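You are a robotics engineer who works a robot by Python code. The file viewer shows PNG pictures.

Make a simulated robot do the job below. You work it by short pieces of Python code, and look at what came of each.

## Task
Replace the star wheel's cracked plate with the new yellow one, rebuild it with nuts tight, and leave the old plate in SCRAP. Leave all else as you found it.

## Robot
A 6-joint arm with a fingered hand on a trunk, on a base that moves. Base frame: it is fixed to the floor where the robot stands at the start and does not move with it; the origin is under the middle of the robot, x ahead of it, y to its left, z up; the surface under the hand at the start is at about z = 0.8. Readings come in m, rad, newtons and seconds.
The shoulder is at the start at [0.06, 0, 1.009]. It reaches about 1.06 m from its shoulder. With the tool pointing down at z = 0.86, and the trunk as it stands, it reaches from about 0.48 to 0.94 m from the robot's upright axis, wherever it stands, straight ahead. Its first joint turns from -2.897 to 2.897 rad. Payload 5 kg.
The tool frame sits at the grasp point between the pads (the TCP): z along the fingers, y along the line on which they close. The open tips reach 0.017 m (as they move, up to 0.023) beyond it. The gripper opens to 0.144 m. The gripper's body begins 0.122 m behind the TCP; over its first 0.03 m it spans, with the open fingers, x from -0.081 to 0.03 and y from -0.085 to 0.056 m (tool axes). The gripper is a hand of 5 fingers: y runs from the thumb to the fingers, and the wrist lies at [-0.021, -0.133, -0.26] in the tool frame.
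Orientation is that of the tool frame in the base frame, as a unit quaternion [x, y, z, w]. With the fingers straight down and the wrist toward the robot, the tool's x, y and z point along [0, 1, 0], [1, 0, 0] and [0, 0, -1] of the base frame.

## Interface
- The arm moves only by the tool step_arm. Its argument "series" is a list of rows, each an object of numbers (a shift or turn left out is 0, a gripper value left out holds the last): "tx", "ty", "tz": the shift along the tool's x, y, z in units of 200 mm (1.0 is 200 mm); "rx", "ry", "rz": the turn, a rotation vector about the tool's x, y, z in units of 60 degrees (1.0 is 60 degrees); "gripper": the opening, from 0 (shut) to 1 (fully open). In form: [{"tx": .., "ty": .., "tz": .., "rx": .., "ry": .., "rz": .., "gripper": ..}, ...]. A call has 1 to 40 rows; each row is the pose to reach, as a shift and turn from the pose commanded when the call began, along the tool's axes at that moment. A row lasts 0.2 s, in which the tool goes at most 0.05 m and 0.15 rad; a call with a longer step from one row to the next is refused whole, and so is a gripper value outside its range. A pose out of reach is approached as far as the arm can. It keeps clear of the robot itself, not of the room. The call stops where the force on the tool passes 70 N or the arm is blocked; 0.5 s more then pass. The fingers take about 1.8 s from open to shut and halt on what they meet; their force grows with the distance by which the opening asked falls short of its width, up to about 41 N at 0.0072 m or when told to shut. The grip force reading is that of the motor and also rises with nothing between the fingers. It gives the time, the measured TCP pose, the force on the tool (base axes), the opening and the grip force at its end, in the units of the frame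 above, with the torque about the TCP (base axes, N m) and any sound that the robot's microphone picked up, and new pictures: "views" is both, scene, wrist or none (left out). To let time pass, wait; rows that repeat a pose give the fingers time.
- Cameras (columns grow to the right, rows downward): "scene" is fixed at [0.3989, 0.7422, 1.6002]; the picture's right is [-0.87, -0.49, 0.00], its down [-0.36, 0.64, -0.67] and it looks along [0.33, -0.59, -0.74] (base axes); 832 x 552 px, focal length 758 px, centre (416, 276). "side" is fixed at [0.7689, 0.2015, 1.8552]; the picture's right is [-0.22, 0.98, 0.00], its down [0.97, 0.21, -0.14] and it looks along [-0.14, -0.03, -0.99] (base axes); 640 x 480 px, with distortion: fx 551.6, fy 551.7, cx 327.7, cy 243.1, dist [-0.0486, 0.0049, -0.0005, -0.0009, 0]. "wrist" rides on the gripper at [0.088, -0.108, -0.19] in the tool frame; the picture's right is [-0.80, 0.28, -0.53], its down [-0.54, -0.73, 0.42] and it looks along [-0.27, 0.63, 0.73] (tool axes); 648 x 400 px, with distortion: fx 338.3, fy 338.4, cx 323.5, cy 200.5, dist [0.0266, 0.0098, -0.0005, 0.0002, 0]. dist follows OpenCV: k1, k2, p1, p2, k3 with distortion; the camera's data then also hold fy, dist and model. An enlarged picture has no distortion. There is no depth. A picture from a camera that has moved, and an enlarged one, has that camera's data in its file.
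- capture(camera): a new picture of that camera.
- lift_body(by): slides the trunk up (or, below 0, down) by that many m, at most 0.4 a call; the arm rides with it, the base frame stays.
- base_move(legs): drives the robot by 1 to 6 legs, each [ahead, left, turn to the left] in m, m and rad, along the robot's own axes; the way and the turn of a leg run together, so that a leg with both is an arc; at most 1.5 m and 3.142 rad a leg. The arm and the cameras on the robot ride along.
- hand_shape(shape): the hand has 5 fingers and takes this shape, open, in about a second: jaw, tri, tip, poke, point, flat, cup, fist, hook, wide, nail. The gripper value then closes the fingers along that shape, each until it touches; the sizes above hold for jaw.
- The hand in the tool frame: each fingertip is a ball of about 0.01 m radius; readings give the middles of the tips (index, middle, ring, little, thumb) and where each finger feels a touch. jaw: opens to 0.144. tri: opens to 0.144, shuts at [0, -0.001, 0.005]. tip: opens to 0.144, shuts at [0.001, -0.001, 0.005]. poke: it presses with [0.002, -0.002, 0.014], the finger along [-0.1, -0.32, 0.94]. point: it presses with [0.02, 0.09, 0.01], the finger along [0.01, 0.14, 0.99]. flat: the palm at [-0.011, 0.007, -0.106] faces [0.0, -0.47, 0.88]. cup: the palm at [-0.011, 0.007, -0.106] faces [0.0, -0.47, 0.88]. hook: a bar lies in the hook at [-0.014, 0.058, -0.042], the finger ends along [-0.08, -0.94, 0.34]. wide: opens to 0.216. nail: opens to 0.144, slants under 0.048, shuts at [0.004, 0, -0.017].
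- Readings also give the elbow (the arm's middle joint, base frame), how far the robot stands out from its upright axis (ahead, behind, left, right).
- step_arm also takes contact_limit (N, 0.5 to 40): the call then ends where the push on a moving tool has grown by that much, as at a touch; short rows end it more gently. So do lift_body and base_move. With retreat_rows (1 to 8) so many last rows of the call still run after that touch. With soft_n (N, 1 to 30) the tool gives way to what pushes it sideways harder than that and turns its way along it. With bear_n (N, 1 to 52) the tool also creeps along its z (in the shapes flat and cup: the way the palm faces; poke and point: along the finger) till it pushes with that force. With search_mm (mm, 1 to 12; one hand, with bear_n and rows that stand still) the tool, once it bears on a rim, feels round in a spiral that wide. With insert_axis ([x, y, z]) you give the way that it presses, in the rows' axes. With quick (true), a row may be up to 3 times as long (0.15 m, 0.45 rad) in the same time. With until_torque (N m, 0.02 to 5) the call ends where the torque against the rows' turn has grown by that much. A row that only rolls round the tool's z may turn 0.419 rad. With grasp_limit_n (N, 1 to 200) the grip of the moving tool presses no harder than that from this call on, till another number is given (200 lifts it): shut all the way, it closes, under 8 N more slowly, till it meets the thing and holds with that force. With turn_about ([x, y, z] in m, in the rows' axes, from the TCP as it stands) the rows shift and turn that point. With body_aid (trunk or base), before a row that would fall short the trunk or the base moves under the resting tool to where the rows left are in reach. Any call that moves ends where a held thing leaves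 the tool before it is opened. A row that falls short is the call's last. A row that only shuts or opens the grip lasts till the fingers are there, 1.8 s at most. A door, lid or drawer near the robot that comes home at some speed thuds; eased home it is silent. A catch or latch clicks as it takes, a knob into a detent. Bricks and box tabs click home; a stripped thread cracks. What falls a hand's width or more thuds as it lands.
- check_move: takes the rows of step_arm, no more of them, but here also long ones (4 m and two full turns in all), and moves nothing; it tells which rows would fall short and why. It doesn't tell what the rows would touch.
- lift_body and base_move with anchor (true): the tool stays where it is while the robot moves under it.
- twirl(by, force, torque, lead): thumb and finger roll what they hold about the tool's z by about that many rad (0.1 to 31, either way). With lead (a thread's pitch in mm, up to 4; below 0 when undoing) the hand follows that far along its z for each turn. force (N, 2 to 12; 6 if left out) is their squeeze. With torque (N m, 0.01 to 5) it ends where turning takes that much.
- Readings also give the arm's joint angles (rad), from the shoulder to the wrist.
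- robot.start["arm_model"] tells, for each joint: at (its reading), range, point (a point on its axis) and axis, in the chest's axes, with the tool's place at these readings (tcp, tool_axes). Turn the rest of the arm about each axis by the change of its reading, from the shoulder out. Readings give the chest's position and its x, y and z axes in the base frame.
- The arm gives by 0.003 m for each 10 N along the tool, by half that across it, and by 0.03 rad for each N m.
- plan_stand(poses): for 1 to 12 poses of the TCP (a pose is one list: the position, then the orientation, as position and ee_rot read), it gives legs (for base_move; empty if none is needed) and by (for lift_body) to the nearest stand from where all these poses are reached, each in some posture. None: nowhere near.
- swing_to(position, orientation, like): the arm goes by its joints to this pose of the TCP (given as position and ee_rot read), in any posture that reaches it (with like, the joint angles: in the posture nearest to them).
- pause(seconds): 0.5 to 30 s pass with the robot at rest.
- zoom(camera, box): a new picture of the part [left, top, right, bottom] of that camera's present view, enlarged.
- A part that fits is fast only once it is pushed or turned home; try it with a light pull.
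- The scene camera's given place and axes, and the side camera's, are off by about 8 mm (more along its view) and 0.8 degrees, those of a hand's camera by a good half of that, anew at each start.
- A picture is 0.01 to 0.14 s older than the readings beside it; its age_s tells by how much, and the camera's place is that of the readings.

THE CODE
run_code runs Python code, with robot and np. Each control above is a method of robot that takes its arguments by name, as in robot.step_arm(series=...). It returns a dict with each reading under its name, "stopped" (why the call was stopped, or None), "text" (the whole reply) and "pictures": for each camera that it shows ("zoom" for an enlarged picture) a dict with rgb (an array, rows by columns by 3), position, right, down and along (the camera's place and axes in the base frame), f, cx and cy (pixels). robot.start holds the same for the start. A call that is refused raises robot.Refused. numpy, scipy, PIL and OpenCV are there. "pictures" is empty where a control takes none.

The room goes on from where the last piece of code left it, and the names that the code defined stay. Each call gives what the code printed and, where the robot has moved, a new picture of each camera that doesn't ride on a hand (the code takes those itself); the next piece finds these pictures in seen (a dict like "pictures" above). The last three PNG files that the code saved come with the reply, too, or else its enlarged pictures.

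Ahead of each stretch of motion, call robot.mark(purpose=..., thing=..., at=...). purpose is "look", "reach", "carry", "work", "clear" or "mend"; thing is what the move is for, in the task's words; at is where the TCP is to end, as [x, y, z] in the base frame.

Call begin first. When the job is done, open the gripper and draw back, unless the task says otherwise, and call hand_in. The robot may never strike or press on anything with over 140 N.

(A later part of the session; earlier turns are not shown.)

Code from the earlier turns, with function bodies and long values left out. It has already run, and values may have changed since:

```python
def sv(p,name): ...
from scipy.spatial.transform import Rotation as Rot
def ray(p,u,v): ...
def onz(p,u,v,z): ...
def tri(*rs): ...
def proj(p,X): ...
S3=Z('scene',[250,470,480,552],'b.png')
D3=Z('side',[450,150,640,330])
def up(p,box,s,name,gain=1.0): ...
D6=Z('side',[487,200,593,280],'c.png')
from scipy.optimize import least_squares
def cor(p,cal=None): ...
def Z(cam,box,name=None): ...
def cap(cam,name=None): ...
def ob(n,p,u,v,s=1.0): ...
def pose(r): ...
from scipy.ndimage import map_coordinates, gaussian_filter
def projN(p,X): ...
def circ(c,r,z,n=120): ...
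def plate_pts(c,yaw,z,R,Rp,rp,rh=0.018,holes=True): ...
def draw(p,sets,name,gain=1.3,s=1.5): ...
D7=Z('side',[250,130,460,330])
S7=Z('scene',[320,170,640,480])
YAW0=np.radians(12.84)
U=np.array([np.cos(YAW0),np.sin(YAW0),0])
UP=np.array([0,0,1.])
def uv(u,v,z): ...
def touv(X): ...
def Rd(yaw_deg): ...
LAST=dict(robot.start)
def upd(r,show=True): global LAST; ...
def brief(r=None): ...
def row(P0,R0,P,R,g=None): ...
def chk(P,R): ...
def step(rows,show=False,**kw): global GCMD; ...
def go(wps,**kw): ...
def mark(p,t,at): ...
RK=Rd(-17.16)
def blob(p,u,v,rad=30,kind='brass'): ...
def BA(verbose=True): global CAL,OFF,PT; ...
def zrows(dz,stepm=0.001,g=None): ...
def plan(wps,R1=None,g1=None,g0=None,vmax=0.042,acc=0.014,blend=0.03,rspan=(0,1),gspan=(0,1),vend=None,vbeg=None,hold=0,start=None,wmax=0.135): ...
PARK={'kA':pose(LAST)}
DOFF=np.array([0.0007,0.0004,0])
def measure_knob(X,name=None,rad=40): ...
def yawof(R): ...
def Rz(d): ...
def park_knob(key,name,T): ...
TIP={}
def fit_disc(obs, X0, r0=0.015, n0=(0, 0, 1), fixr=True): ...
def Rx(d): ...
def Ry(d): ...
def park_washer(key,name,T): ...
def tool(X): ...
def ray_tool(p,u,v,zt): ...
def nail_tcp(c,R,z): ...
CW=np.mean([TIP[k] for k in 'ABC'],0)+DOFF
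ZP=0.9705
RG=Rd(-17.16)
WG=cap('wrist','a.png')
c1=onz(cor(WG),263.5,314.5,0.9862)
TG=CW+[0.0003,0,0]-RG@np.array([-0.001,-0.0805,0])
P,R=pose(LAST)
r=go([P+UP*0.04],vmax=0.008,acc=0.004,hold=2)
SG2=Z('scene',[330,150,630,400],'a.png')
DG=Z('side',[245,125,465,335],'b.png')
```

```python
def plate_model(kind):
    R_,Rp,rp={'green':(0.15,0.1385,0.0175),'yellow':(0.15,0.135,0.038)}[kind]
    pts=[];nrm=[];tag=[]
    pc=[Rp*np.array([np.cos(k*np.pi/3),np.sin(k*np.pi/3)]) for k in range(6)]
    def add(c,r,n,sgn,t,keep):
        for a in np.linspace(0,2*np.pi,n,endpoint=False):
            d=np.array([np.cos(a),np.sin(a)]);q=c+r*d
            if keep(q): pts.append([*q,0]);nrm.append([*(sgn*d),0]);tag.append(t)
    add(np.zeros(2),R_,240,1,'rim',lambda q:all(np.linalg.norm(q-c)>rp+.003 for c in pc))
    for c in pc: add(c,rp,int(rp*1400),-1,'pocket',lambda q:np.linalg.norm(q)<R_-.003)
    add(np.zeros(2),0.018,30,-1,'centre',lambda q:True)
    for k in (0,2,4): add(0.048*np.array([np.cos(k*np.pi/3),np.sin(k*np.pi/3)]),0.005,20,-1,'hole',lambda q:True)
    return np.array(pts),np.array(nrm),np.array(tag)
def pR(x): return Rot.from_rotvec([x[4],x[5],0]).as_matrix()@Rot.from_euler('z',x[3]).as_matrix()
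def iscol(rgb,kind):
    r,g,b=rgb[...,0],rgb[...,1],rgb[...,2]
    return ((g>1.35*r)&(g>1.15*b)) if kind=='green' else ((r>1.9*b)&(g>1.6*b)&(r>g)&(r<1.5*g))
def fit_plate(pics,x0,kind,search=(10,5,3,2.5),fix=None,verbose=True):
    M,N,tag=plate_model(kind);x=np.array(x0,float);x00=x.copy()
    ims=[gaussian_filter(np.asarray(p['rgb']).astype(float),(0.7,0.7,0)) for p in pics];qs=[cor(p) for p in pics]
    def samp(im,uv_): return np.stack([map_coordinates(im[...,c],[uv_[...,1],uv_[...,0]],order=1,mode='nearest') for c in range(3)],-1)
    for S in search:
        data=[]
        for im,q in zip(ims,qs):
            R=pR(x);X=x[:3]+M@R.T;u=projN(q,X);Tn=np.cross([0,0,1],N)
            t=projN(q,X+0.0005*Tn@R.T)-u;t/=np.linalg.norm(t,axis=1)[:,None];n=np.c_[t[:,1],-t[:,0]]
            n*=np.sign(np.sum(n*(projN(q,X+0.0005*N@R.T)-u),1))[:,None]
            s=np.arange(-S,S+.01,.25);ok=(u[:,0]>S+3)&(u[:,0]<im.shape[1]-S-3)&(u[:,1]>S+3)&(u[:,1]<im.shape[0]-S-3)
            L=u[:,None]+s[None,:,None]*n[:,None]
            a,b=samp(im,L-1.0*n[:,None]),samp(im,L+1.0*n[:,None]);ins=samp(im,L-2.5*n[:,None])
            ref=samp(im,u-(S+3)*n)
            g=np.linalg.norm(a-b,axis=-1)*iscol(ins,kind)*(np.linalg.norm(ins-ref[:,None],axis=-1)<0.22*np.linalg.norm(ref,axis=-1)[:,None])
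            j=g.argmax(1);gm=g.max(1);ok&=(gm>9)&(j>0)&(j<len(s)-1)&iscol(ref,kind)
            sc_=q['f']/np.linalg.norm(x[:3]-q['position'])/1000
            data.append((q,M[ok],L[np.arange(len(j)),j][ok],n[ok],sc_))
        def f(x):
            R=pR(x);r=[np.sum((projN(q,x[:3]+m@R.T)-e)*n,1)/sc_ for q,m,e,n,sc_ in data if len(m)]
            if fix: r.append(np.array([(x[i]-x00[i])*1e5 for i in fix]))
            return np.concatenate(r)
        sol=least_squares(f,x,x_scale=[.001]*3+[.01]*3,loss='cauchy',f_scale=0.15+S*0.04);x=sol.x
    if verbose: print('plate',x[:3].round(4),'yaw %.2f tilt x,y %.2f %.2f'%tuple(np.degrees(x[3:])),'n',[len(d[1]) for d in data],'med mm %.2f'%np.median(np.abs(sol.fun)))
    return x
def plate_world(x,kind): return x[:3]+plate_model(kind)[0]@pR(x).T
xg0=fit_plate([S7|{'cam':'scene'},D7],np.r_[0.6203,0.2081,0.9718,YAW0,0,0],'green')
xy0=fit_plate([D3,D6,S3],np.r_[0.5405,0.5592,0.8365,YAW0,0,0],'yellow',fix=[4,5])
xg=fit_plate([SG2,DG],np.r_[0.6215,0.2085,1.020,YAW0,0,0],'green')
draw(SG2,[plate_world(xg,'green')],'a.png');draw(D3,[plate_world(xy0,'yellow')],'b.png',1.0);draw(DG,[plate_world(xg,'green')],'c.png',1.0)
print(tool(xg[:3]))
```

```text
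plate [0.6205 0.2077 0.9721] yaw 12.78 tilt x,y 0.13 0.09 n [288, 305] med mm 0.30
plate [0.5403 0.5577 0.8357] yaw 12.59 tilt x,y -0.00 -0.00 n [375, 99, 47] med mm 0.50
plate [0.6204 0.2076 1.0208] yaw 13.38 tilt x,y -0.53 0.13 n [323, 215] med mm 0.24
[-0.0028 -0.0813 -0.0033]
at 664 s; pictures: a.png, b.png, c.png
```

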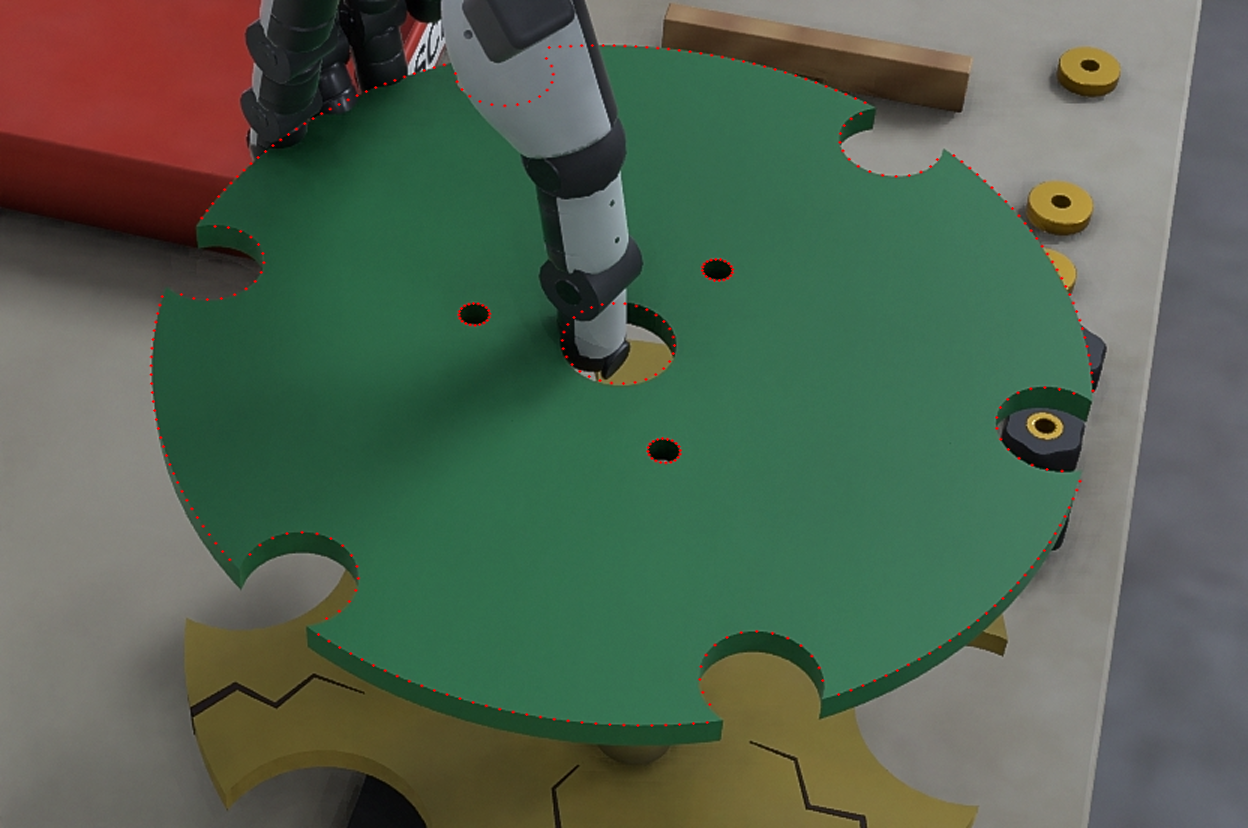

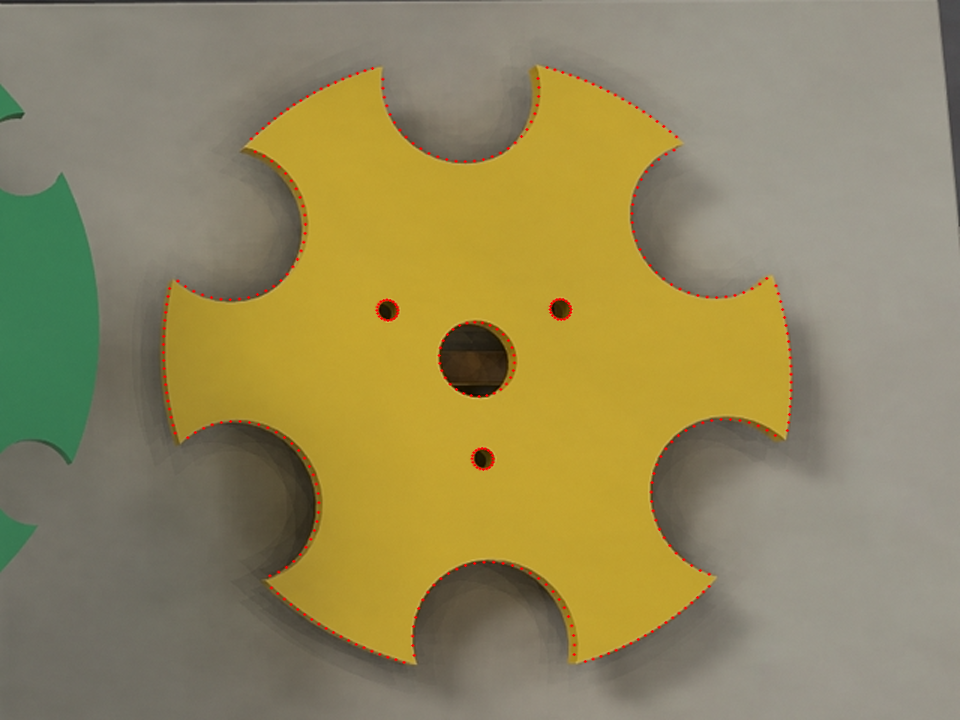

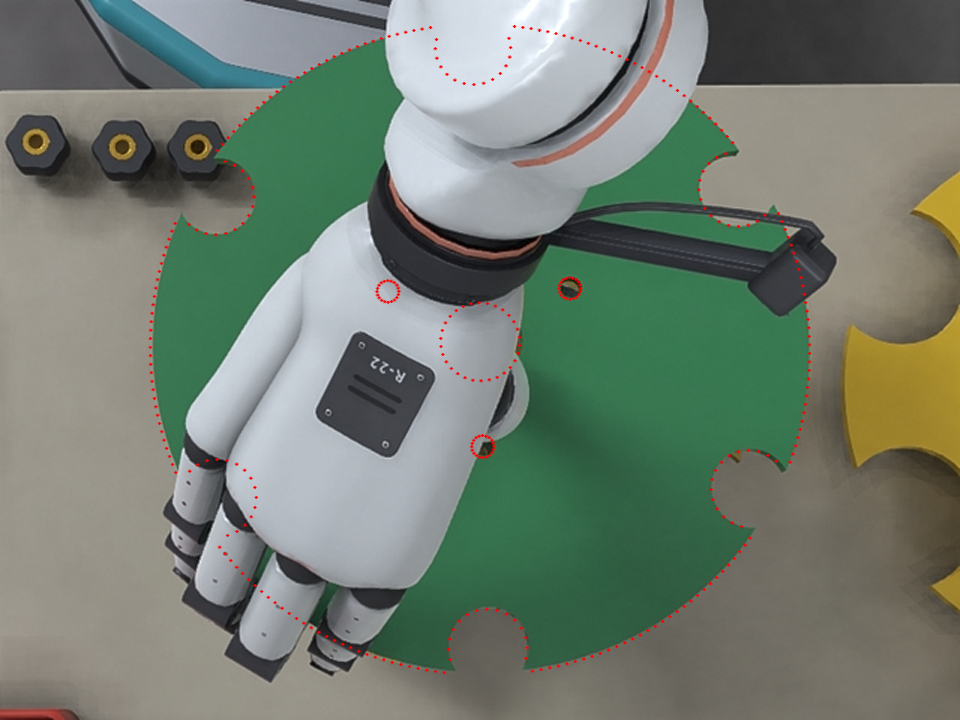

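```python
REST=np.mean([PT[k] for k in('r0','r2','r7','r9')],0);print(touv(REST))
P,R=pose(LAST);GREL=(R.T@(xg[:3]-P),R.T@pR(xg))
T=P+np.r_[REST[:2]+0.004*U[:2]-xg[:2],0]
r=go([T,np.r_[T[:2],0.846]],blend=0.07,vmax=0.034,acc=0.008,vend=(0.015,0.01),hold=1);print(r.get('touch'))
assert not r['stopped']
r=step(zrows(0.826-pose(LAST)[0][2],0.0015),contact_limit=6);print(r.get('touch'))
SG2=Z('scene',[400,110,680,300],'a.png')
```

```text
[ 0.6402 -0.2936  0.8279]
t 669.2 P [ 0.77   -0.1645  0.8436] yaw -16.9 zax [ 0.004 -0.002 -1.   ] F [0.2, 0.3, -5.0] T [-0.17, -0.47, -0.02] op 0.1277 gf 41.4 stop None
[[0.007, 0.0672, -0.0011], [-0.0133, 0.0639, 0.0054], [-0.0369, 0.064, 0.0002], None, [-0.0001, -0.0616, 0.0012]]
t 672.0 P [ 0.7707 -0.1627  0.8333] yaw -16.9 zax [ 0.001 -0.002 -1.   ] F [-0.2, -0.5, -4.0] T [-0.15, -0.44, 0.0] op 0.1277 gf 41.5 stop stopped in row 11: the force on the tool changed by as much as was asked; the commanded pose now lies on the row's line, as far along as the tool got
[[0.0064, 0.0672, -0.0019], [-0.0136, 0.0637, 0.006], [-0.0372, 0.0643, 0.0008], None, [0.0005, -0.0623, 0.0014]]
at 672 s; pictures: scene, side, a.png
```

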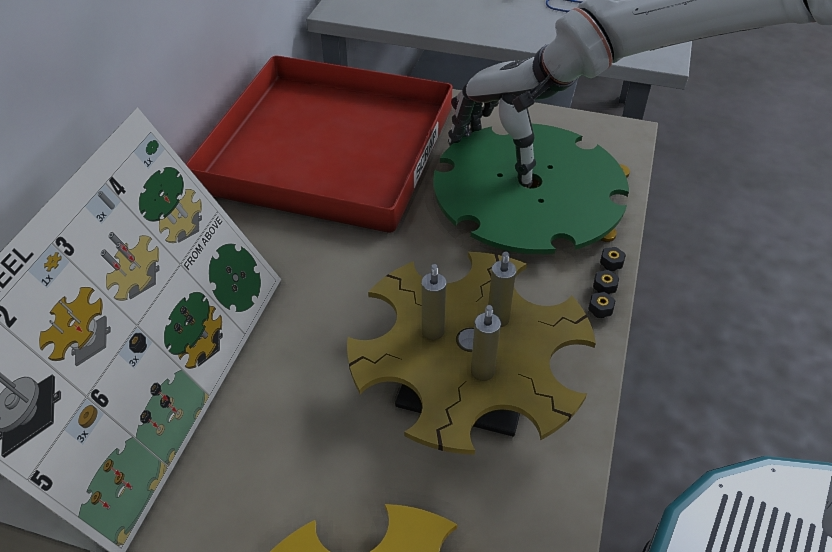

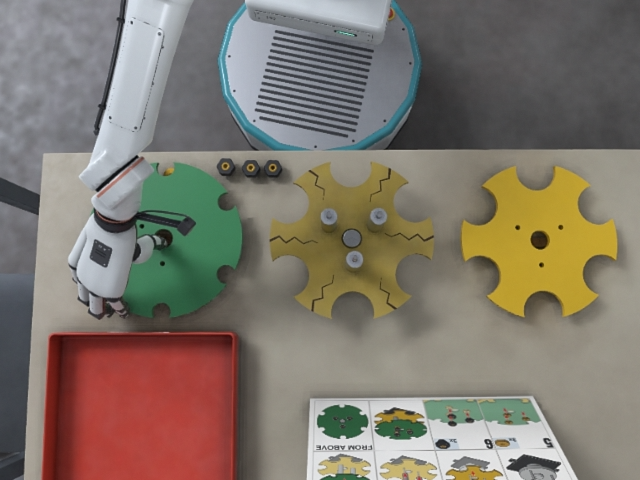

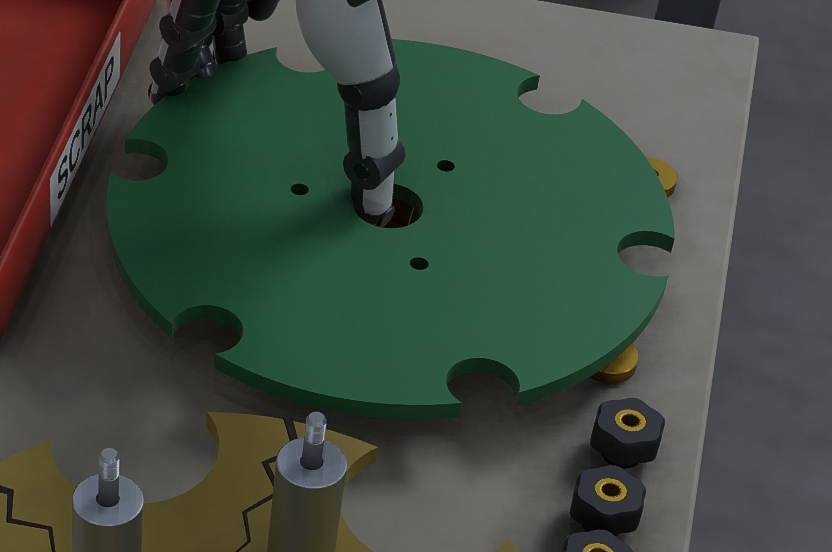

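```python
r=step(zrows(-0.0012,0.0012))
PARK['green']=pose(LAST)
mark('clear','green plate',pose(LAST)[0]+UP*0.04)
r=step([dict(gripper=1.0)]);print(r.get('touch'))
SS=Z('scene',[390,245,560,395],'a.png');DS=Z('side',[300,190,406,280],'b.png');DY=Z('side',[250,145,455,335],'c.png')
```

```text
t 672.2 P [ 0.7706 -0.1627  0.8333] yaw -16.9 zax [ 0.004 -0.002 -1.   ] F [0.3, -0.4, -3.9] T [-0.1, -0.41, -0.02] op 0.1277 gf 41.0 stop None
t 673.9 P [ 0.7688 -0.1628  0.832 ] yaw -16.9 zax [ 0.001 -0.002 -1.   ] F [-0.5, 0.1, -0.2] T [-0.04, 0.0, -0.03] op 0.1421 gf 0.1 stop None
None
at 674 s; pictures: scene, side, a.png, b.png, c.png
```

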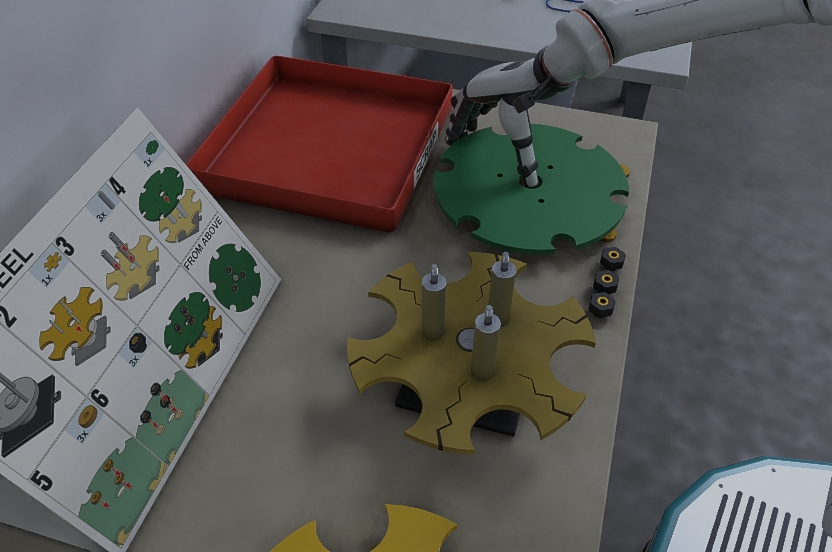

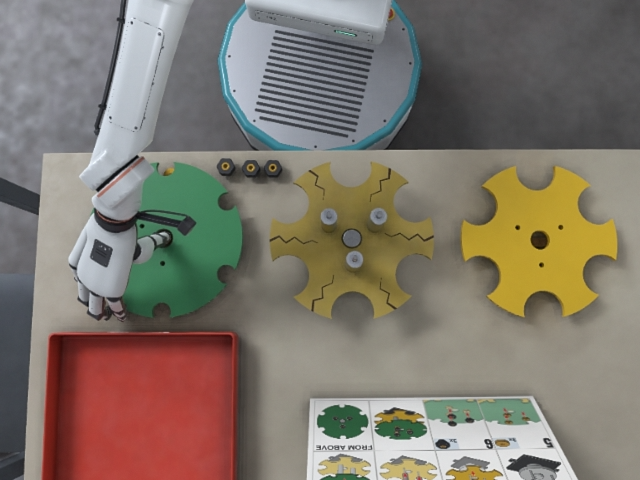

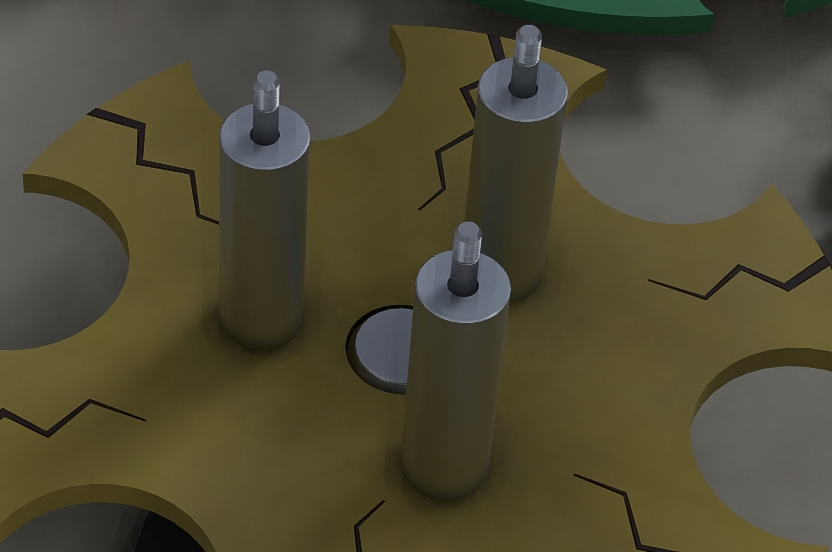

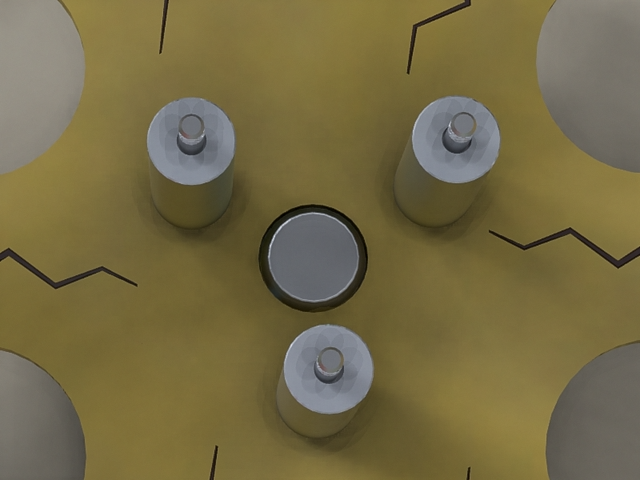

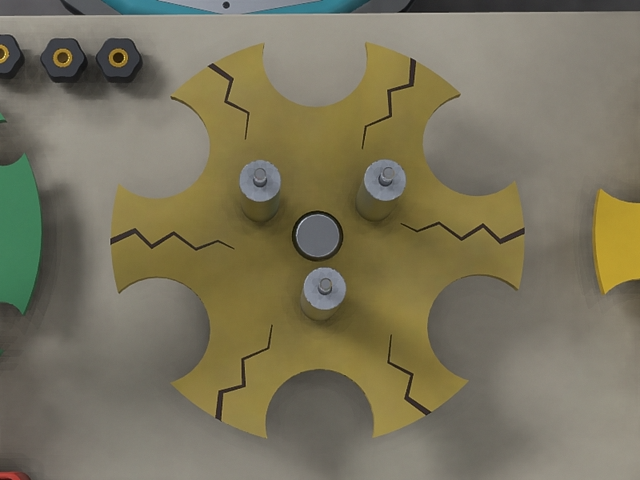

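```python
for k,a,b in [('A',(523,89.5),(191.5,141)),('B',(463.5,286.5),(456.5,140.5)),('C',(265,136),(329,369))]:
    x,e=tri(ray(cor(SS),*a),ray(cor(DS),*b));print('spacer',k,x.round(4),np.round(e,4))
print('dia',88/DS['f']*np.linalg.norm(x-cor(DS)['position']))
def sp_tcp(c,R,z):
    X=np.array(c,float)-R@np.array([-0.003,0.0,0]);X[2]=z;return X
P,R=pose(LAST)
T=sp_tcp(TIP['A']+DOFF,RK,0.99)
mark('reach','first spacer',np.r_[T[:2],0.9515])
r=go([np.r_[P[:2],1.035],np.r_[T[:2],1.035],T],R1=RK,blend=[0.12,0.03],vbeg=(0.022,0.012),g1=0.36,gspan=(0.12,0.8),hold=1)
WW=Z('wrist',[220,180,420,350],'a.png');print(proj(cor(WW),TIP['A']),r['fingertips'])
```

```text
spacer A [0.6058 0.1625 0.9619] [0.0001 0.0001]
spacer B [0.5876 0.2432 0.9616] [0.0004 0.0004]
spacer C [0.6667 0.2193 0.9619] [0.0001 0.0001]
dia 0.0272365203169794
t 678.7 P [0.6094 0.166  0.9904] yaw -17.3 zax [ 0.003  0.002 -1.   ] F [0.6, -0.2, 0.2] T [0.01, 0.04, 0.01] op 0.0517 gf 0.1 stop None
[334.90174746 239.37920085] [[0.009, 0.0368, 0.0062], [-0.0158, 0.0355, 0.0072], [-0.0396, 0.0366, 0.0006], [-0.06, 0.0402, -0.0171], [-0.0005, -0.0378, 0.0041]]
at 679 s; pictures: scene, side, a.png
```

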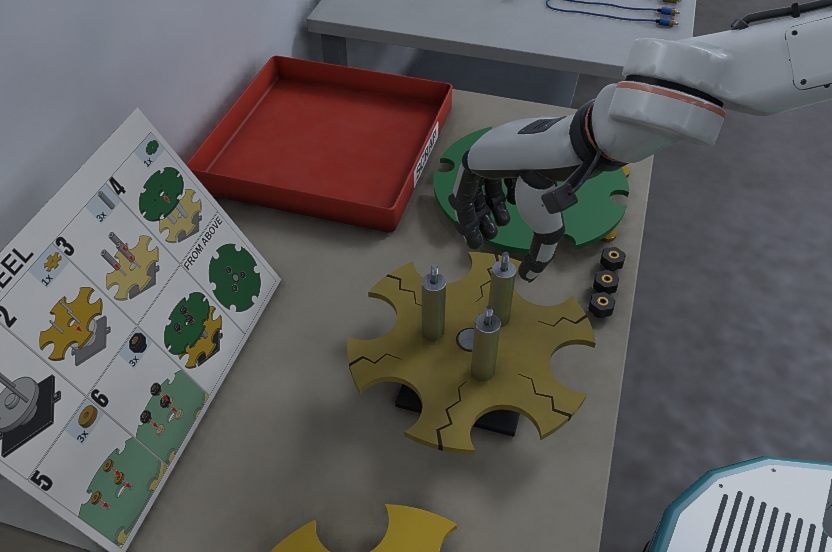

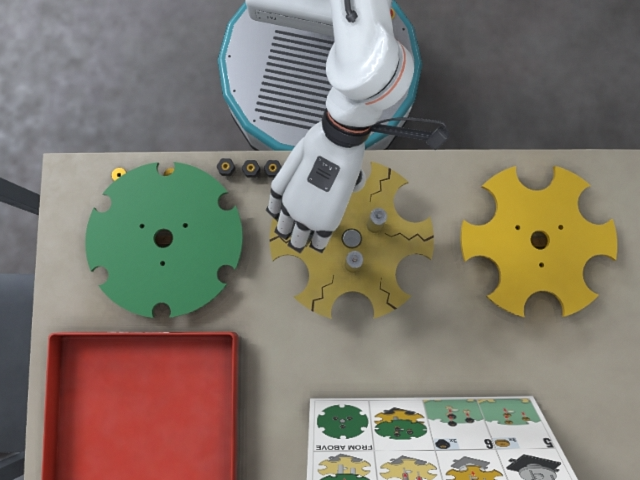

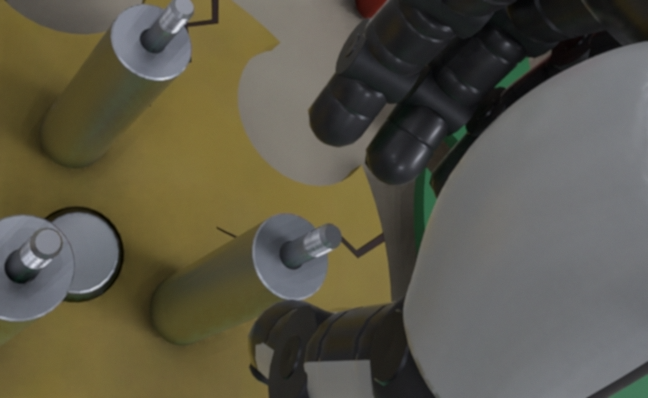

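```python
ZT=0.9865
s=onz(cor(WW),331,236,ZT);print(s)
T=sp_tcp(s,RK,0.9515)
r=go([T],vmax=0.015,acc=0.007)
r=step([dict(gripper=0.0)]*3,grasp_limit_n=15);print(r.get('touch'),r['fingertips'])
assert r['grip_force']>8
GS={'A':pose(LAST)}
WW=Z('wrist',[220,180,420,350],'a.png')
SSP={'A':uv(0.59,-0.238,0),'C':uv(0.59,-0.294,0),'B':uv(0.59,-0.350,0)}
mark('carry','first spacer',SSP['A']+UP*0.918)
P,R=pose(LAST)
r=go([P+UP*0.13],vmax=0.018,acc=0.006,hold=1);print(r.get('touch'),r.get('mean force'))
WW=Z('wrist',[150,180,420,380],'b.png')
SS=Z('scene',[430,130,600,300],'c.png')
```

```text
[0.60700491 0.16333907 0.9865    ]
t 680.1 P [0.6082 0.1657 0.9533] yaw -17.2 zax [ 0.004  0.005 -1.   ] F [0.9, 0.7, 0.1] T [-0.03, 0.03, -0.01] op 0.0517 gf 0.0 stop None
t 682.3 P [0.6065 0.164  0.9514] yaw -17.2 zax [ 0.004  0.005 -1.   ] F [-2.4, 1.3, 0.0] T [0.0, 0.0, -0.03] op 0.0198 gf 15.2 stop None
[[0.0042, 0.0146, 0.0041], [-0.0112, 0.01, 0.0043], None, None, [0.001, -0.0111, 0.0044]] [[0.0085, 0.0204, 0.0047], [-0.0162, 0.0178, 0.0054], [-0.0394, 0.0145, -0.0003], [-0.061, 0.0168, -0.0165], [0.0012, -0.0198, 0.0033]]
t 684.8 P [0.6081 0.1654 1.0817] yaw -17.4 zax [ 0.002  0.001 -1.   ] F [-1.4, 0.1, -0.9] T [-0.01, -0.04, 0.03] op 0.0195 gf 15.3 stop None
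[[0.0036, 0.0146, 0.0053], [-0.0106, 0.0124, 0.0061], None, None, [0.0011, -0.011, 0.0038]] None
at 685 s; pictures: scene, side, a.png, b.png, c.png
```

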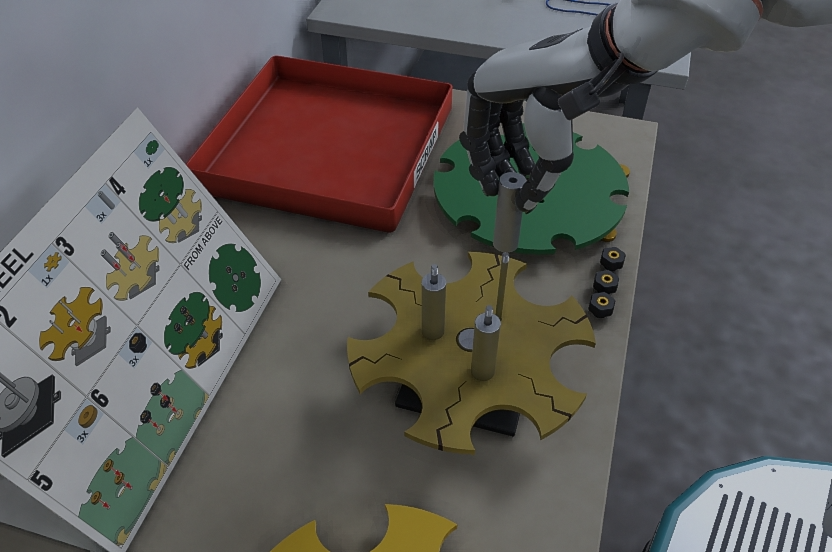

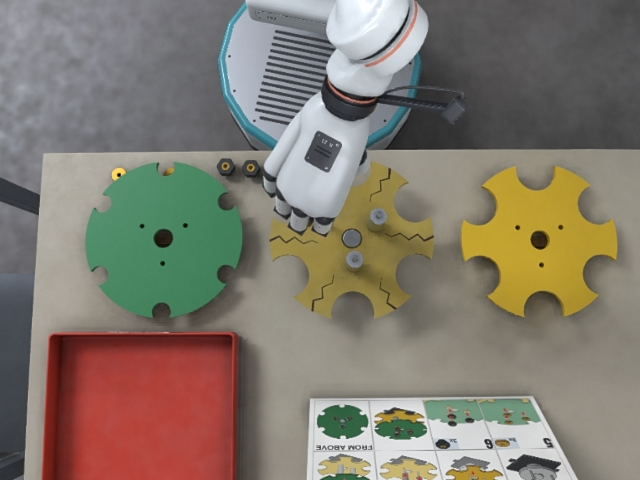

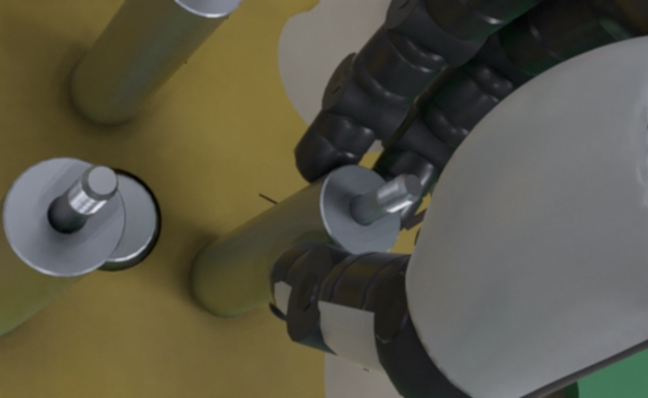

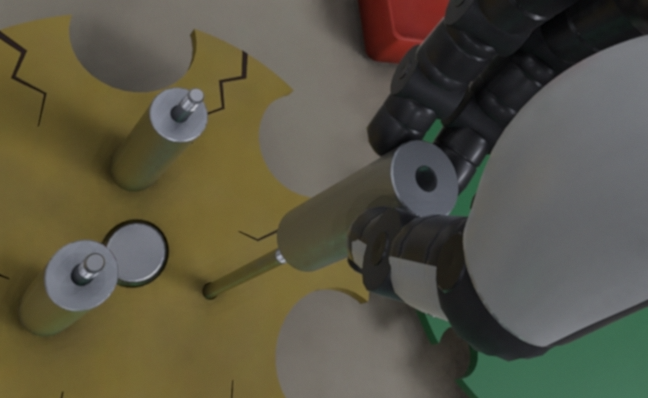

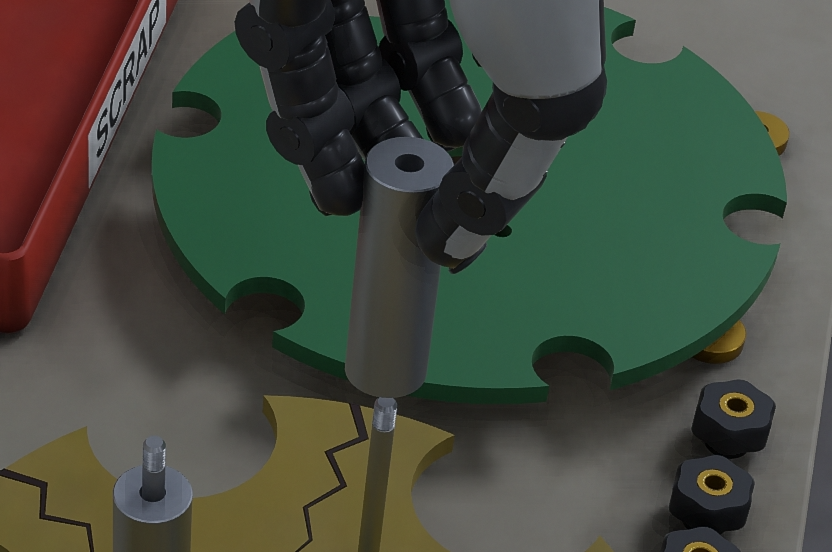

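```python
REF={'SS':SS,'WW':WW,'pose':pose(LAST)}
def park_spacer(key,name,yaw=-17.16,lift=False):
    P,R=pose(LAST);R1=Rz(yaw-yawof(R))@R
    T=sp_tcp(SSP[key],R1,0)
    if lift: r=go([P+UP*0.145,T+UP*1.09,T+UP*0.927],R1=R1,blend=[0.018,0.09],vmax=0.038,acc=0.009,vbeg=(0.125,0.02),vend=(0.01,0.008),rspan=(0.24,0.85))
    else: r=go([T+UP*1.09,T+UP*0.927],R1=R1,blend=0.09,vmax=0.038,acc=0.009,vend=(0.01,0.008),rspan=(0.1,0.8))
    assert not r['stopped']
    r=step(zrows(0.909-pose(LAST)[0][2],0.0012),contact_limit=2.5);print(r.get('touch'))
    assert r['stopped'] and abs(r['position'][2]-0.917)<0.005
    PARK['s'+key]=pose(LAST)
    mark('clear',name,pose(LAST)[0]+UP*0.05)
    step([dict(gripper=0.36)])
park_spacer('A','first spacer')
P,R=pose(LAST)
RC=Rd(5)
T=sp_tcp(TIP['C']+DOFF,RC,0.99)
mark('reach','second spacer',np.r_[T[:2],0.9515])
r=go([np.r_[P[:2],1.035],np.r_[T[:2],1.035],T],R1=RC,blend=[0.07,0.03],vbeg=(0.03,0.015),rspan=(0.15,0.85),hold=1)
WW=Z('wrist',[220,180,420,350],'a.png');print(proj(cor(WW),TIP['C']))
```

```text
t 688.3 P [ 0.6316 -0.0978  0.9271] yaw -17.4 zax [ 0.001  0.006 -1.   ] F [0.9, 0.2, -1.6] T [0.02, -0.01, 0.01] op 0.0198 gf 15.0 stop None
t 691.3 P [ 0.63   -0.0985  0.9163] yaw -17.4 zax [ 0.001  0.006 -1.   ] F [-0.2, -1.0, 0.5] T [-0.01, -0.02, -0.05] op 0.0191 gf 14.6 stop stopped in row 13: the force on the tool changed by as much as was asked; the commanded pose now lies on the row's line, as far along as the tool got
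[[0.003, 0.0144, 0.0051], [-0.0103, 0.012, 0.0042], None, None, [-0.0004, -0.0109, 0.004]]
t 692.9 P [ 0.6301 -0.0986  0.9163] yaw -17.4 zax [ 0.002  0.004 -1.   ] F [0.4, 0.1, 1.5] T [0.01, -0.02, 0.02] op 0.0523 gf 0.1 stop None
t 696.6 P [0.6646 0.224  0.9897] yaw 5.4 zax [ 0.  0. -1.] F [0.4, -0.5, -0.4] T [-0.02, -0.02, -0.02] op 0.0523 gf 0.0 stop None
[341.40718833 221.97432008]
at 697 s; pictures: scene, side, a.png
```

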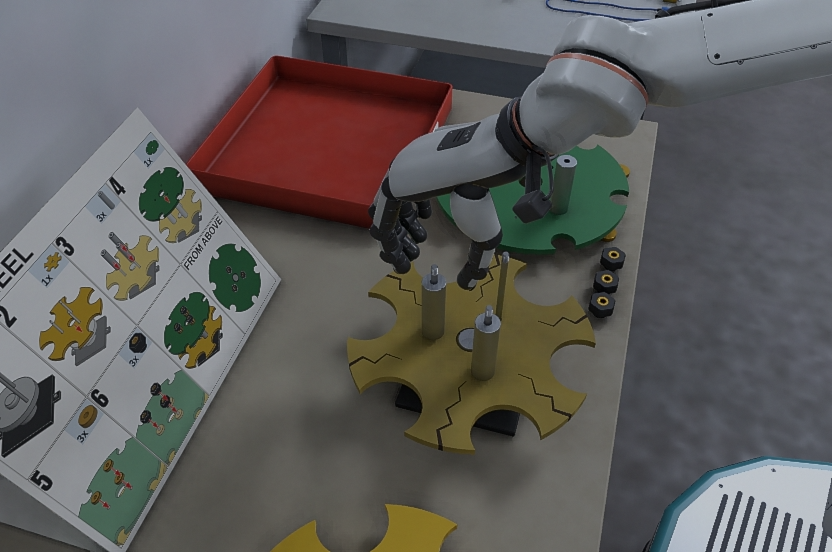

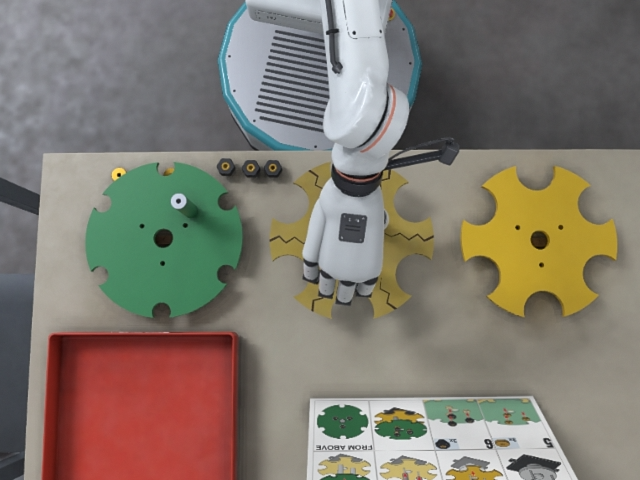

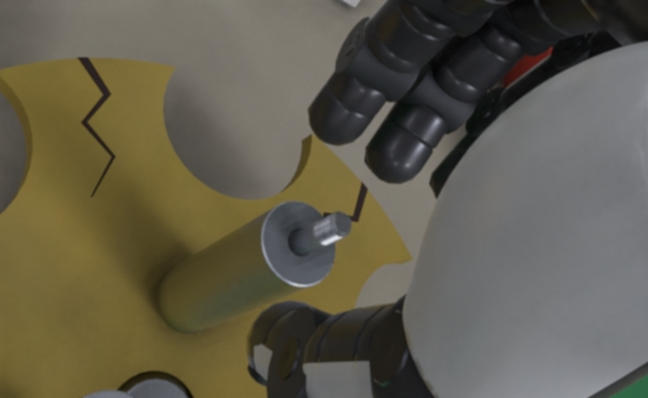

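```python
def sp_tcp(c,R,z):
    X=np.array(c,float)-R@np.array([-0.002,0.001,0]);X[2]=z;return X
s=onz(cor(WW),341.5,224.5,ZT);print(s)
T=sp_tcp(s,RC,0.9515)
r=go([T],vmax=0.015,acc=0.007)
r=step([dict(gripper=0.0)]*3,grasp_limit_n=15);print(r.get('touch'))
assert r['grip_force']>8
GS['C']=pose(LAST)
mark('carry','second spacer',SSP['C']+UP*0.917)
park_spacer('C','second spacer',lift=True)
P,R=pose(LAST)
T=sp_tcp(TIP['B']+DOFF,RC,0.99)
mark('reach','third spacer',np.r_[T[:2],0.9515])
r=go([np.r_[P[:2],1.035],np.r_[T[:2],1.035],T],R1=RC,blend=[0.06,0.03],vbeg=(0.03,0.015),rspan=(0.15,0.85),hold=1)
WW=Z('wrist',[220,180,420,350],'a.png');print(proj(cor(WW),TIP['B']))
```

```text
[0.66648153 0.21813003 0.9865    ]
t 697.9 P [0.6662 0.2203 0.9505] yaw 5.4 zax [ 0.  0. -1.] F [0.7, -0.1, 0.3] T [0.0, -0.02, -0.02] op 0.0523 gf 0.1 stop None
t 700.1 P [0.6662 0.22   0.9505] yaw 5.4 zax [ 0.001 -0.001 -1.   ] F [-0.5, -0.6, 0.3] T [-0.05, 0.01, 0.02] op 0.0192 gf 10.7 stop None
[[0.0049, 0.0155, 0.006], [-0.009, 0.0117, 0.0047], None, None, [-0.0023, -0.0107, 0.0041]]
t 705.8 P [ 0.6386 -0.1536  0.9263] yaw -17.2 zax [-0.006 -0.002 -1.   ] F [-0.7, -0.6, -1.3] T [0.01, -0.01, -0.01] op 0.0176 gf 14.5 stop None
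t 708.9 P [ 0.6387 -0.1548  0.9155] yaw -17.2 zax [-0.006 -0.002 -1.   ] F [0.5, 0.2, -0.7] T [-0.02, 0.05, -0.02] op 0.0176 gf 15.3 stop stopped in row 13: the force on the tool changed by as much as was asked; the commanded pose now lies on the row's line, as far along as the tool got
[[0.0058, 0.0151, 0.0053], [-0.009, 0.0109, 0.0045], None, None, [-0.0026, -0.011, 0.0039]]
t 710.2 P [ 0.6383 -0.1544  0.9156] yaw -17.2 zax [-0.006 -0.002 -1.   ] F [-0.3, -0.6, -0.9] T [-0.01, 0.02, -0.02] op 0.0506 gf 0.1 stop None
t 714.7 P [0.5893 0.2455 0.991 ] yaw 4.9 zax [ 0.003 -0.003 -1.   ] F [0.5, -0.7, 0.2] T [0.02, -0.01, -0.01] op 0.0509 gf 0.1 stop None
[333.56008251 229.96274314]
at 715 s; pictures: scene, side, a.png
```

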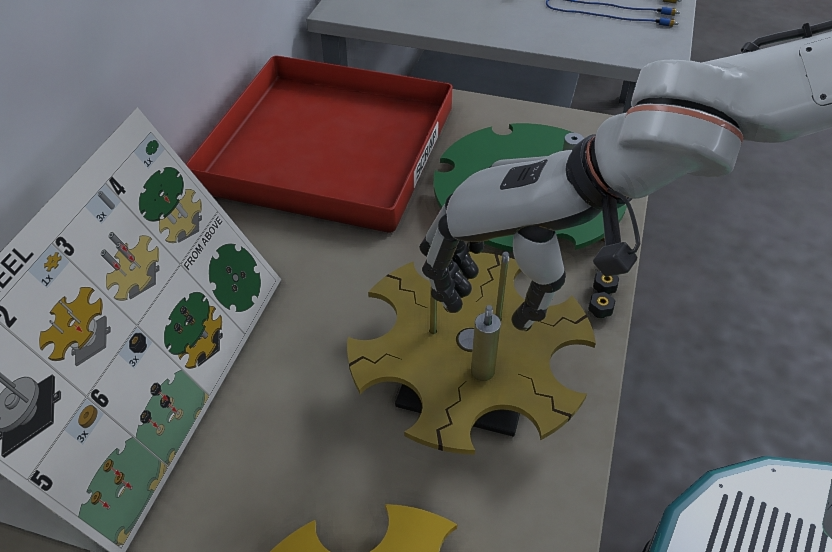

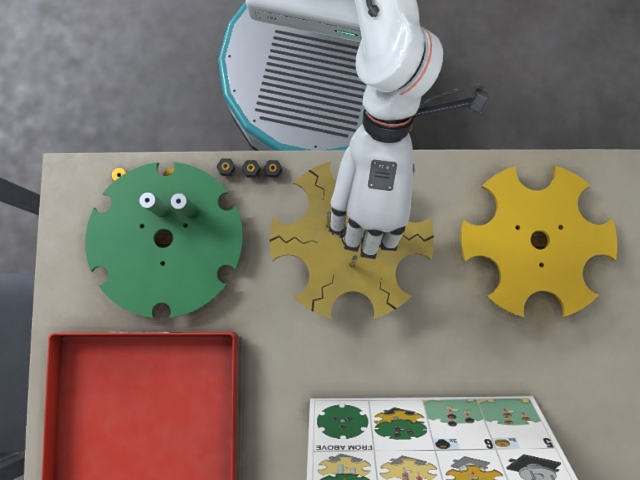

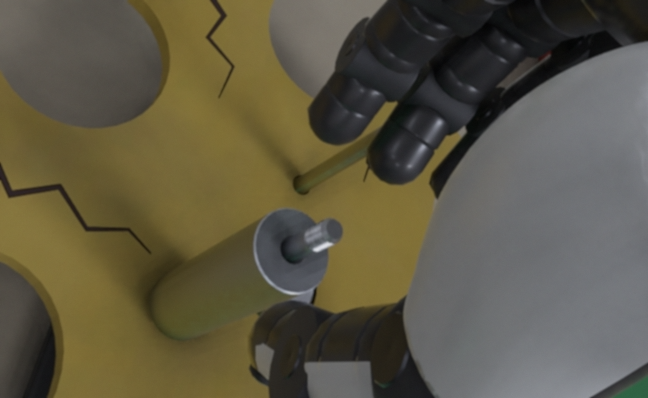

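```python
SS=Z('scene',[400,200,570,350],'a.png');DS=Z('side',[315,205,421,285],'b.png')
print(tool(TIP['C']),tool(TIP['A']))
P,R=pose(LAST)
grid=np.array([P+R@np.array([x,y,-0.035]) for x in (-0.06,-0.04,-0.016,0.009) for y in np.arange(0.04,0.091,0.01)])
draw(DS,[grid,[TIP['C']+UP*0.04]],'b.png',1.0)
```

```text
[-0.0333  0.0748  0.0041] [-0.0841  0.0093  0.0038]
at 715 s; pictures: a.png, b.png
```

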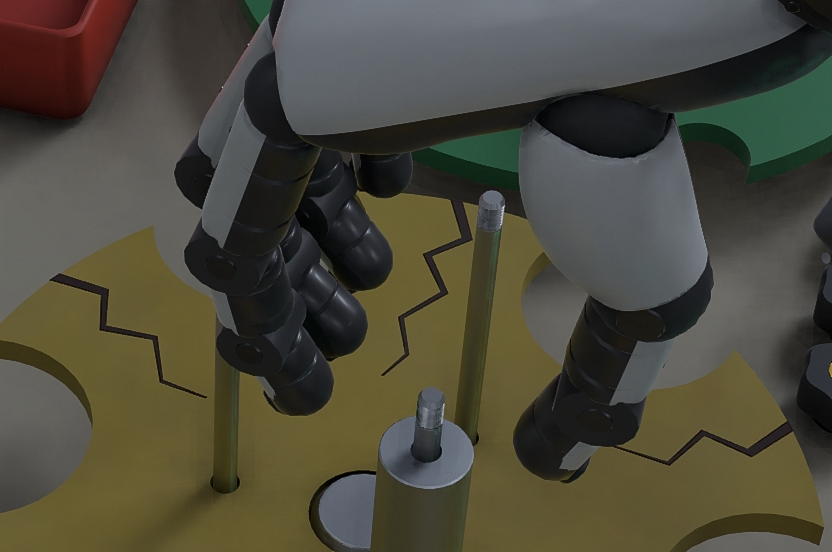

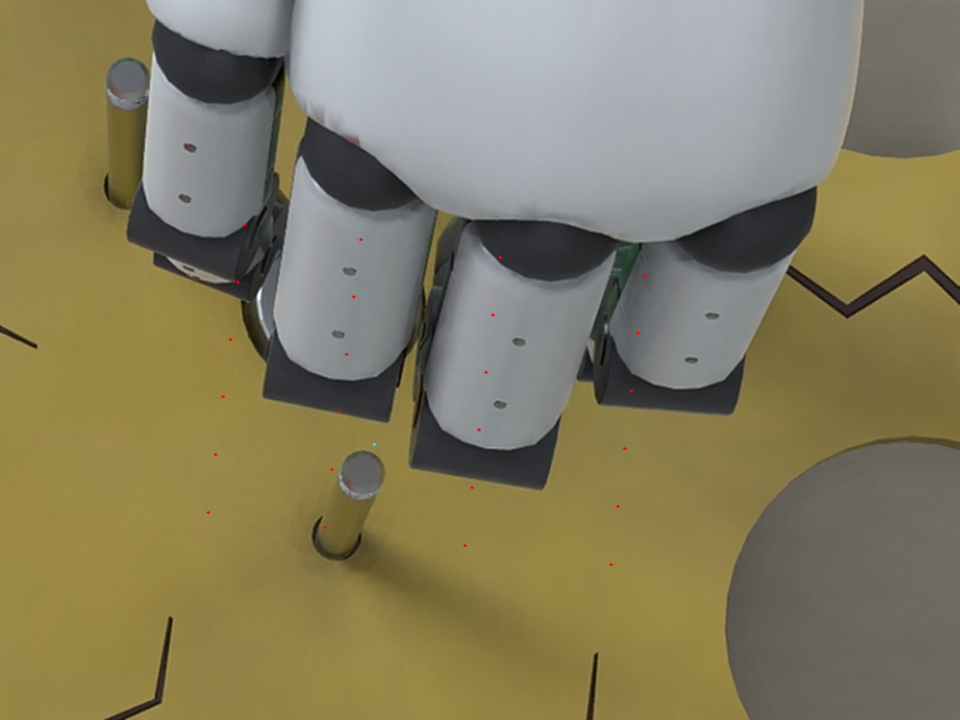

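```python
s=onz(cor(WW),333,231,ZT);print(s)
RB=Rd(-20)
T=sp_tcp(s,RB,0.9525)
r=go([T],R1=RB,vmax=0.01,acc=0.005,rspan=(0,0.45),g1=0.31,hold=1)
r=step([dict(gripper=0.0)]*4,grasp_limit_n=15);print(r.get('touch'))
assert r['grip_force']>8
GS['B']=pose(LAST)
mark('carry','third spacer',SSP['B']+UP*0.917)
park_spacer('B','third spacer',lift=True)
DY=Z('side',[250,145,455,335],'a.png');SY=Z('scene',[330,230,620,470],'b.png')
xo=fit_plate([DY,SY],np.r_[0.6203,0.2081,0.8718,YAW0,0,0],'yellow')
draw(DY,[plate_world(xo,'yellow')],'a.png',1.0)
```

```text
[0.58777698 0.24279754 0.9865    ]
t 716.8 P [0.5871 0.2482 0.9545] yaw -19.7 zax [ 0.009 -0.006 -1.   ] F [-0.8, 4.3, 2.4] T [-0.36, -0.08, 0.02] op 0.0459 gf 0.0 stop None
t 719.0 P [0.5862 0.2463 0.9521] yaw -20.0 zax [ 0.004  0.005 -1.   ] F [-0.6, 0.1, -0.1] T [-0.01, -0.04, -0.02] op 0.0194 gf 10.6 stop None
[[0.0072, 0.0141, 0.0061], [-0.0108, 0.0101, 0.0042], None, None, [0.0021, -0.0105, 0.0034]]
t 724.9 P [ 0.6535 -0.2095  0.9271] yaw -17.2 zax [-0.001  0.002 -1.   ] F [-0.4, 0.4, -0.8] T [-0.01, 0.02, 0.01] op 0.0184 gf 15.0 stop None
t 727.4 P [ 0.6519 -0.2101  0.9198] yaw -17.2 zax [ 0.  0. -1.] F [-0.3, -0.1, 0.3] T [0.01, -0.02, 0.01] op 0.0174 gf 15.9 stop stopped in row 10: the force on the tool changed by as much as was asked; the commanded pose now lies on the row's line, as far along as the tool got
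[[0.008, 0.0156, 0.0051], [-0.0084, 0.0094, 0.0048], None, None, [0.0023, -0.0098, 0.0038]]
t 729.5 P [ 0.6518 -0.2089  0.92  ] yaw -17.4 zax [ 0.  0. -1.] F [1.1, -0.2, 0.2] T [0.0, -0.03, 0.0] op 0.0518 gf 0.1 stop None
plate [0.6199 0.2075 0.8716] yaw 13.03 tilt x,y 0.37 -0.18 n [351, 293] med mm 0.49
at 730 s; pictures: scene, side, b.png, a.png
```

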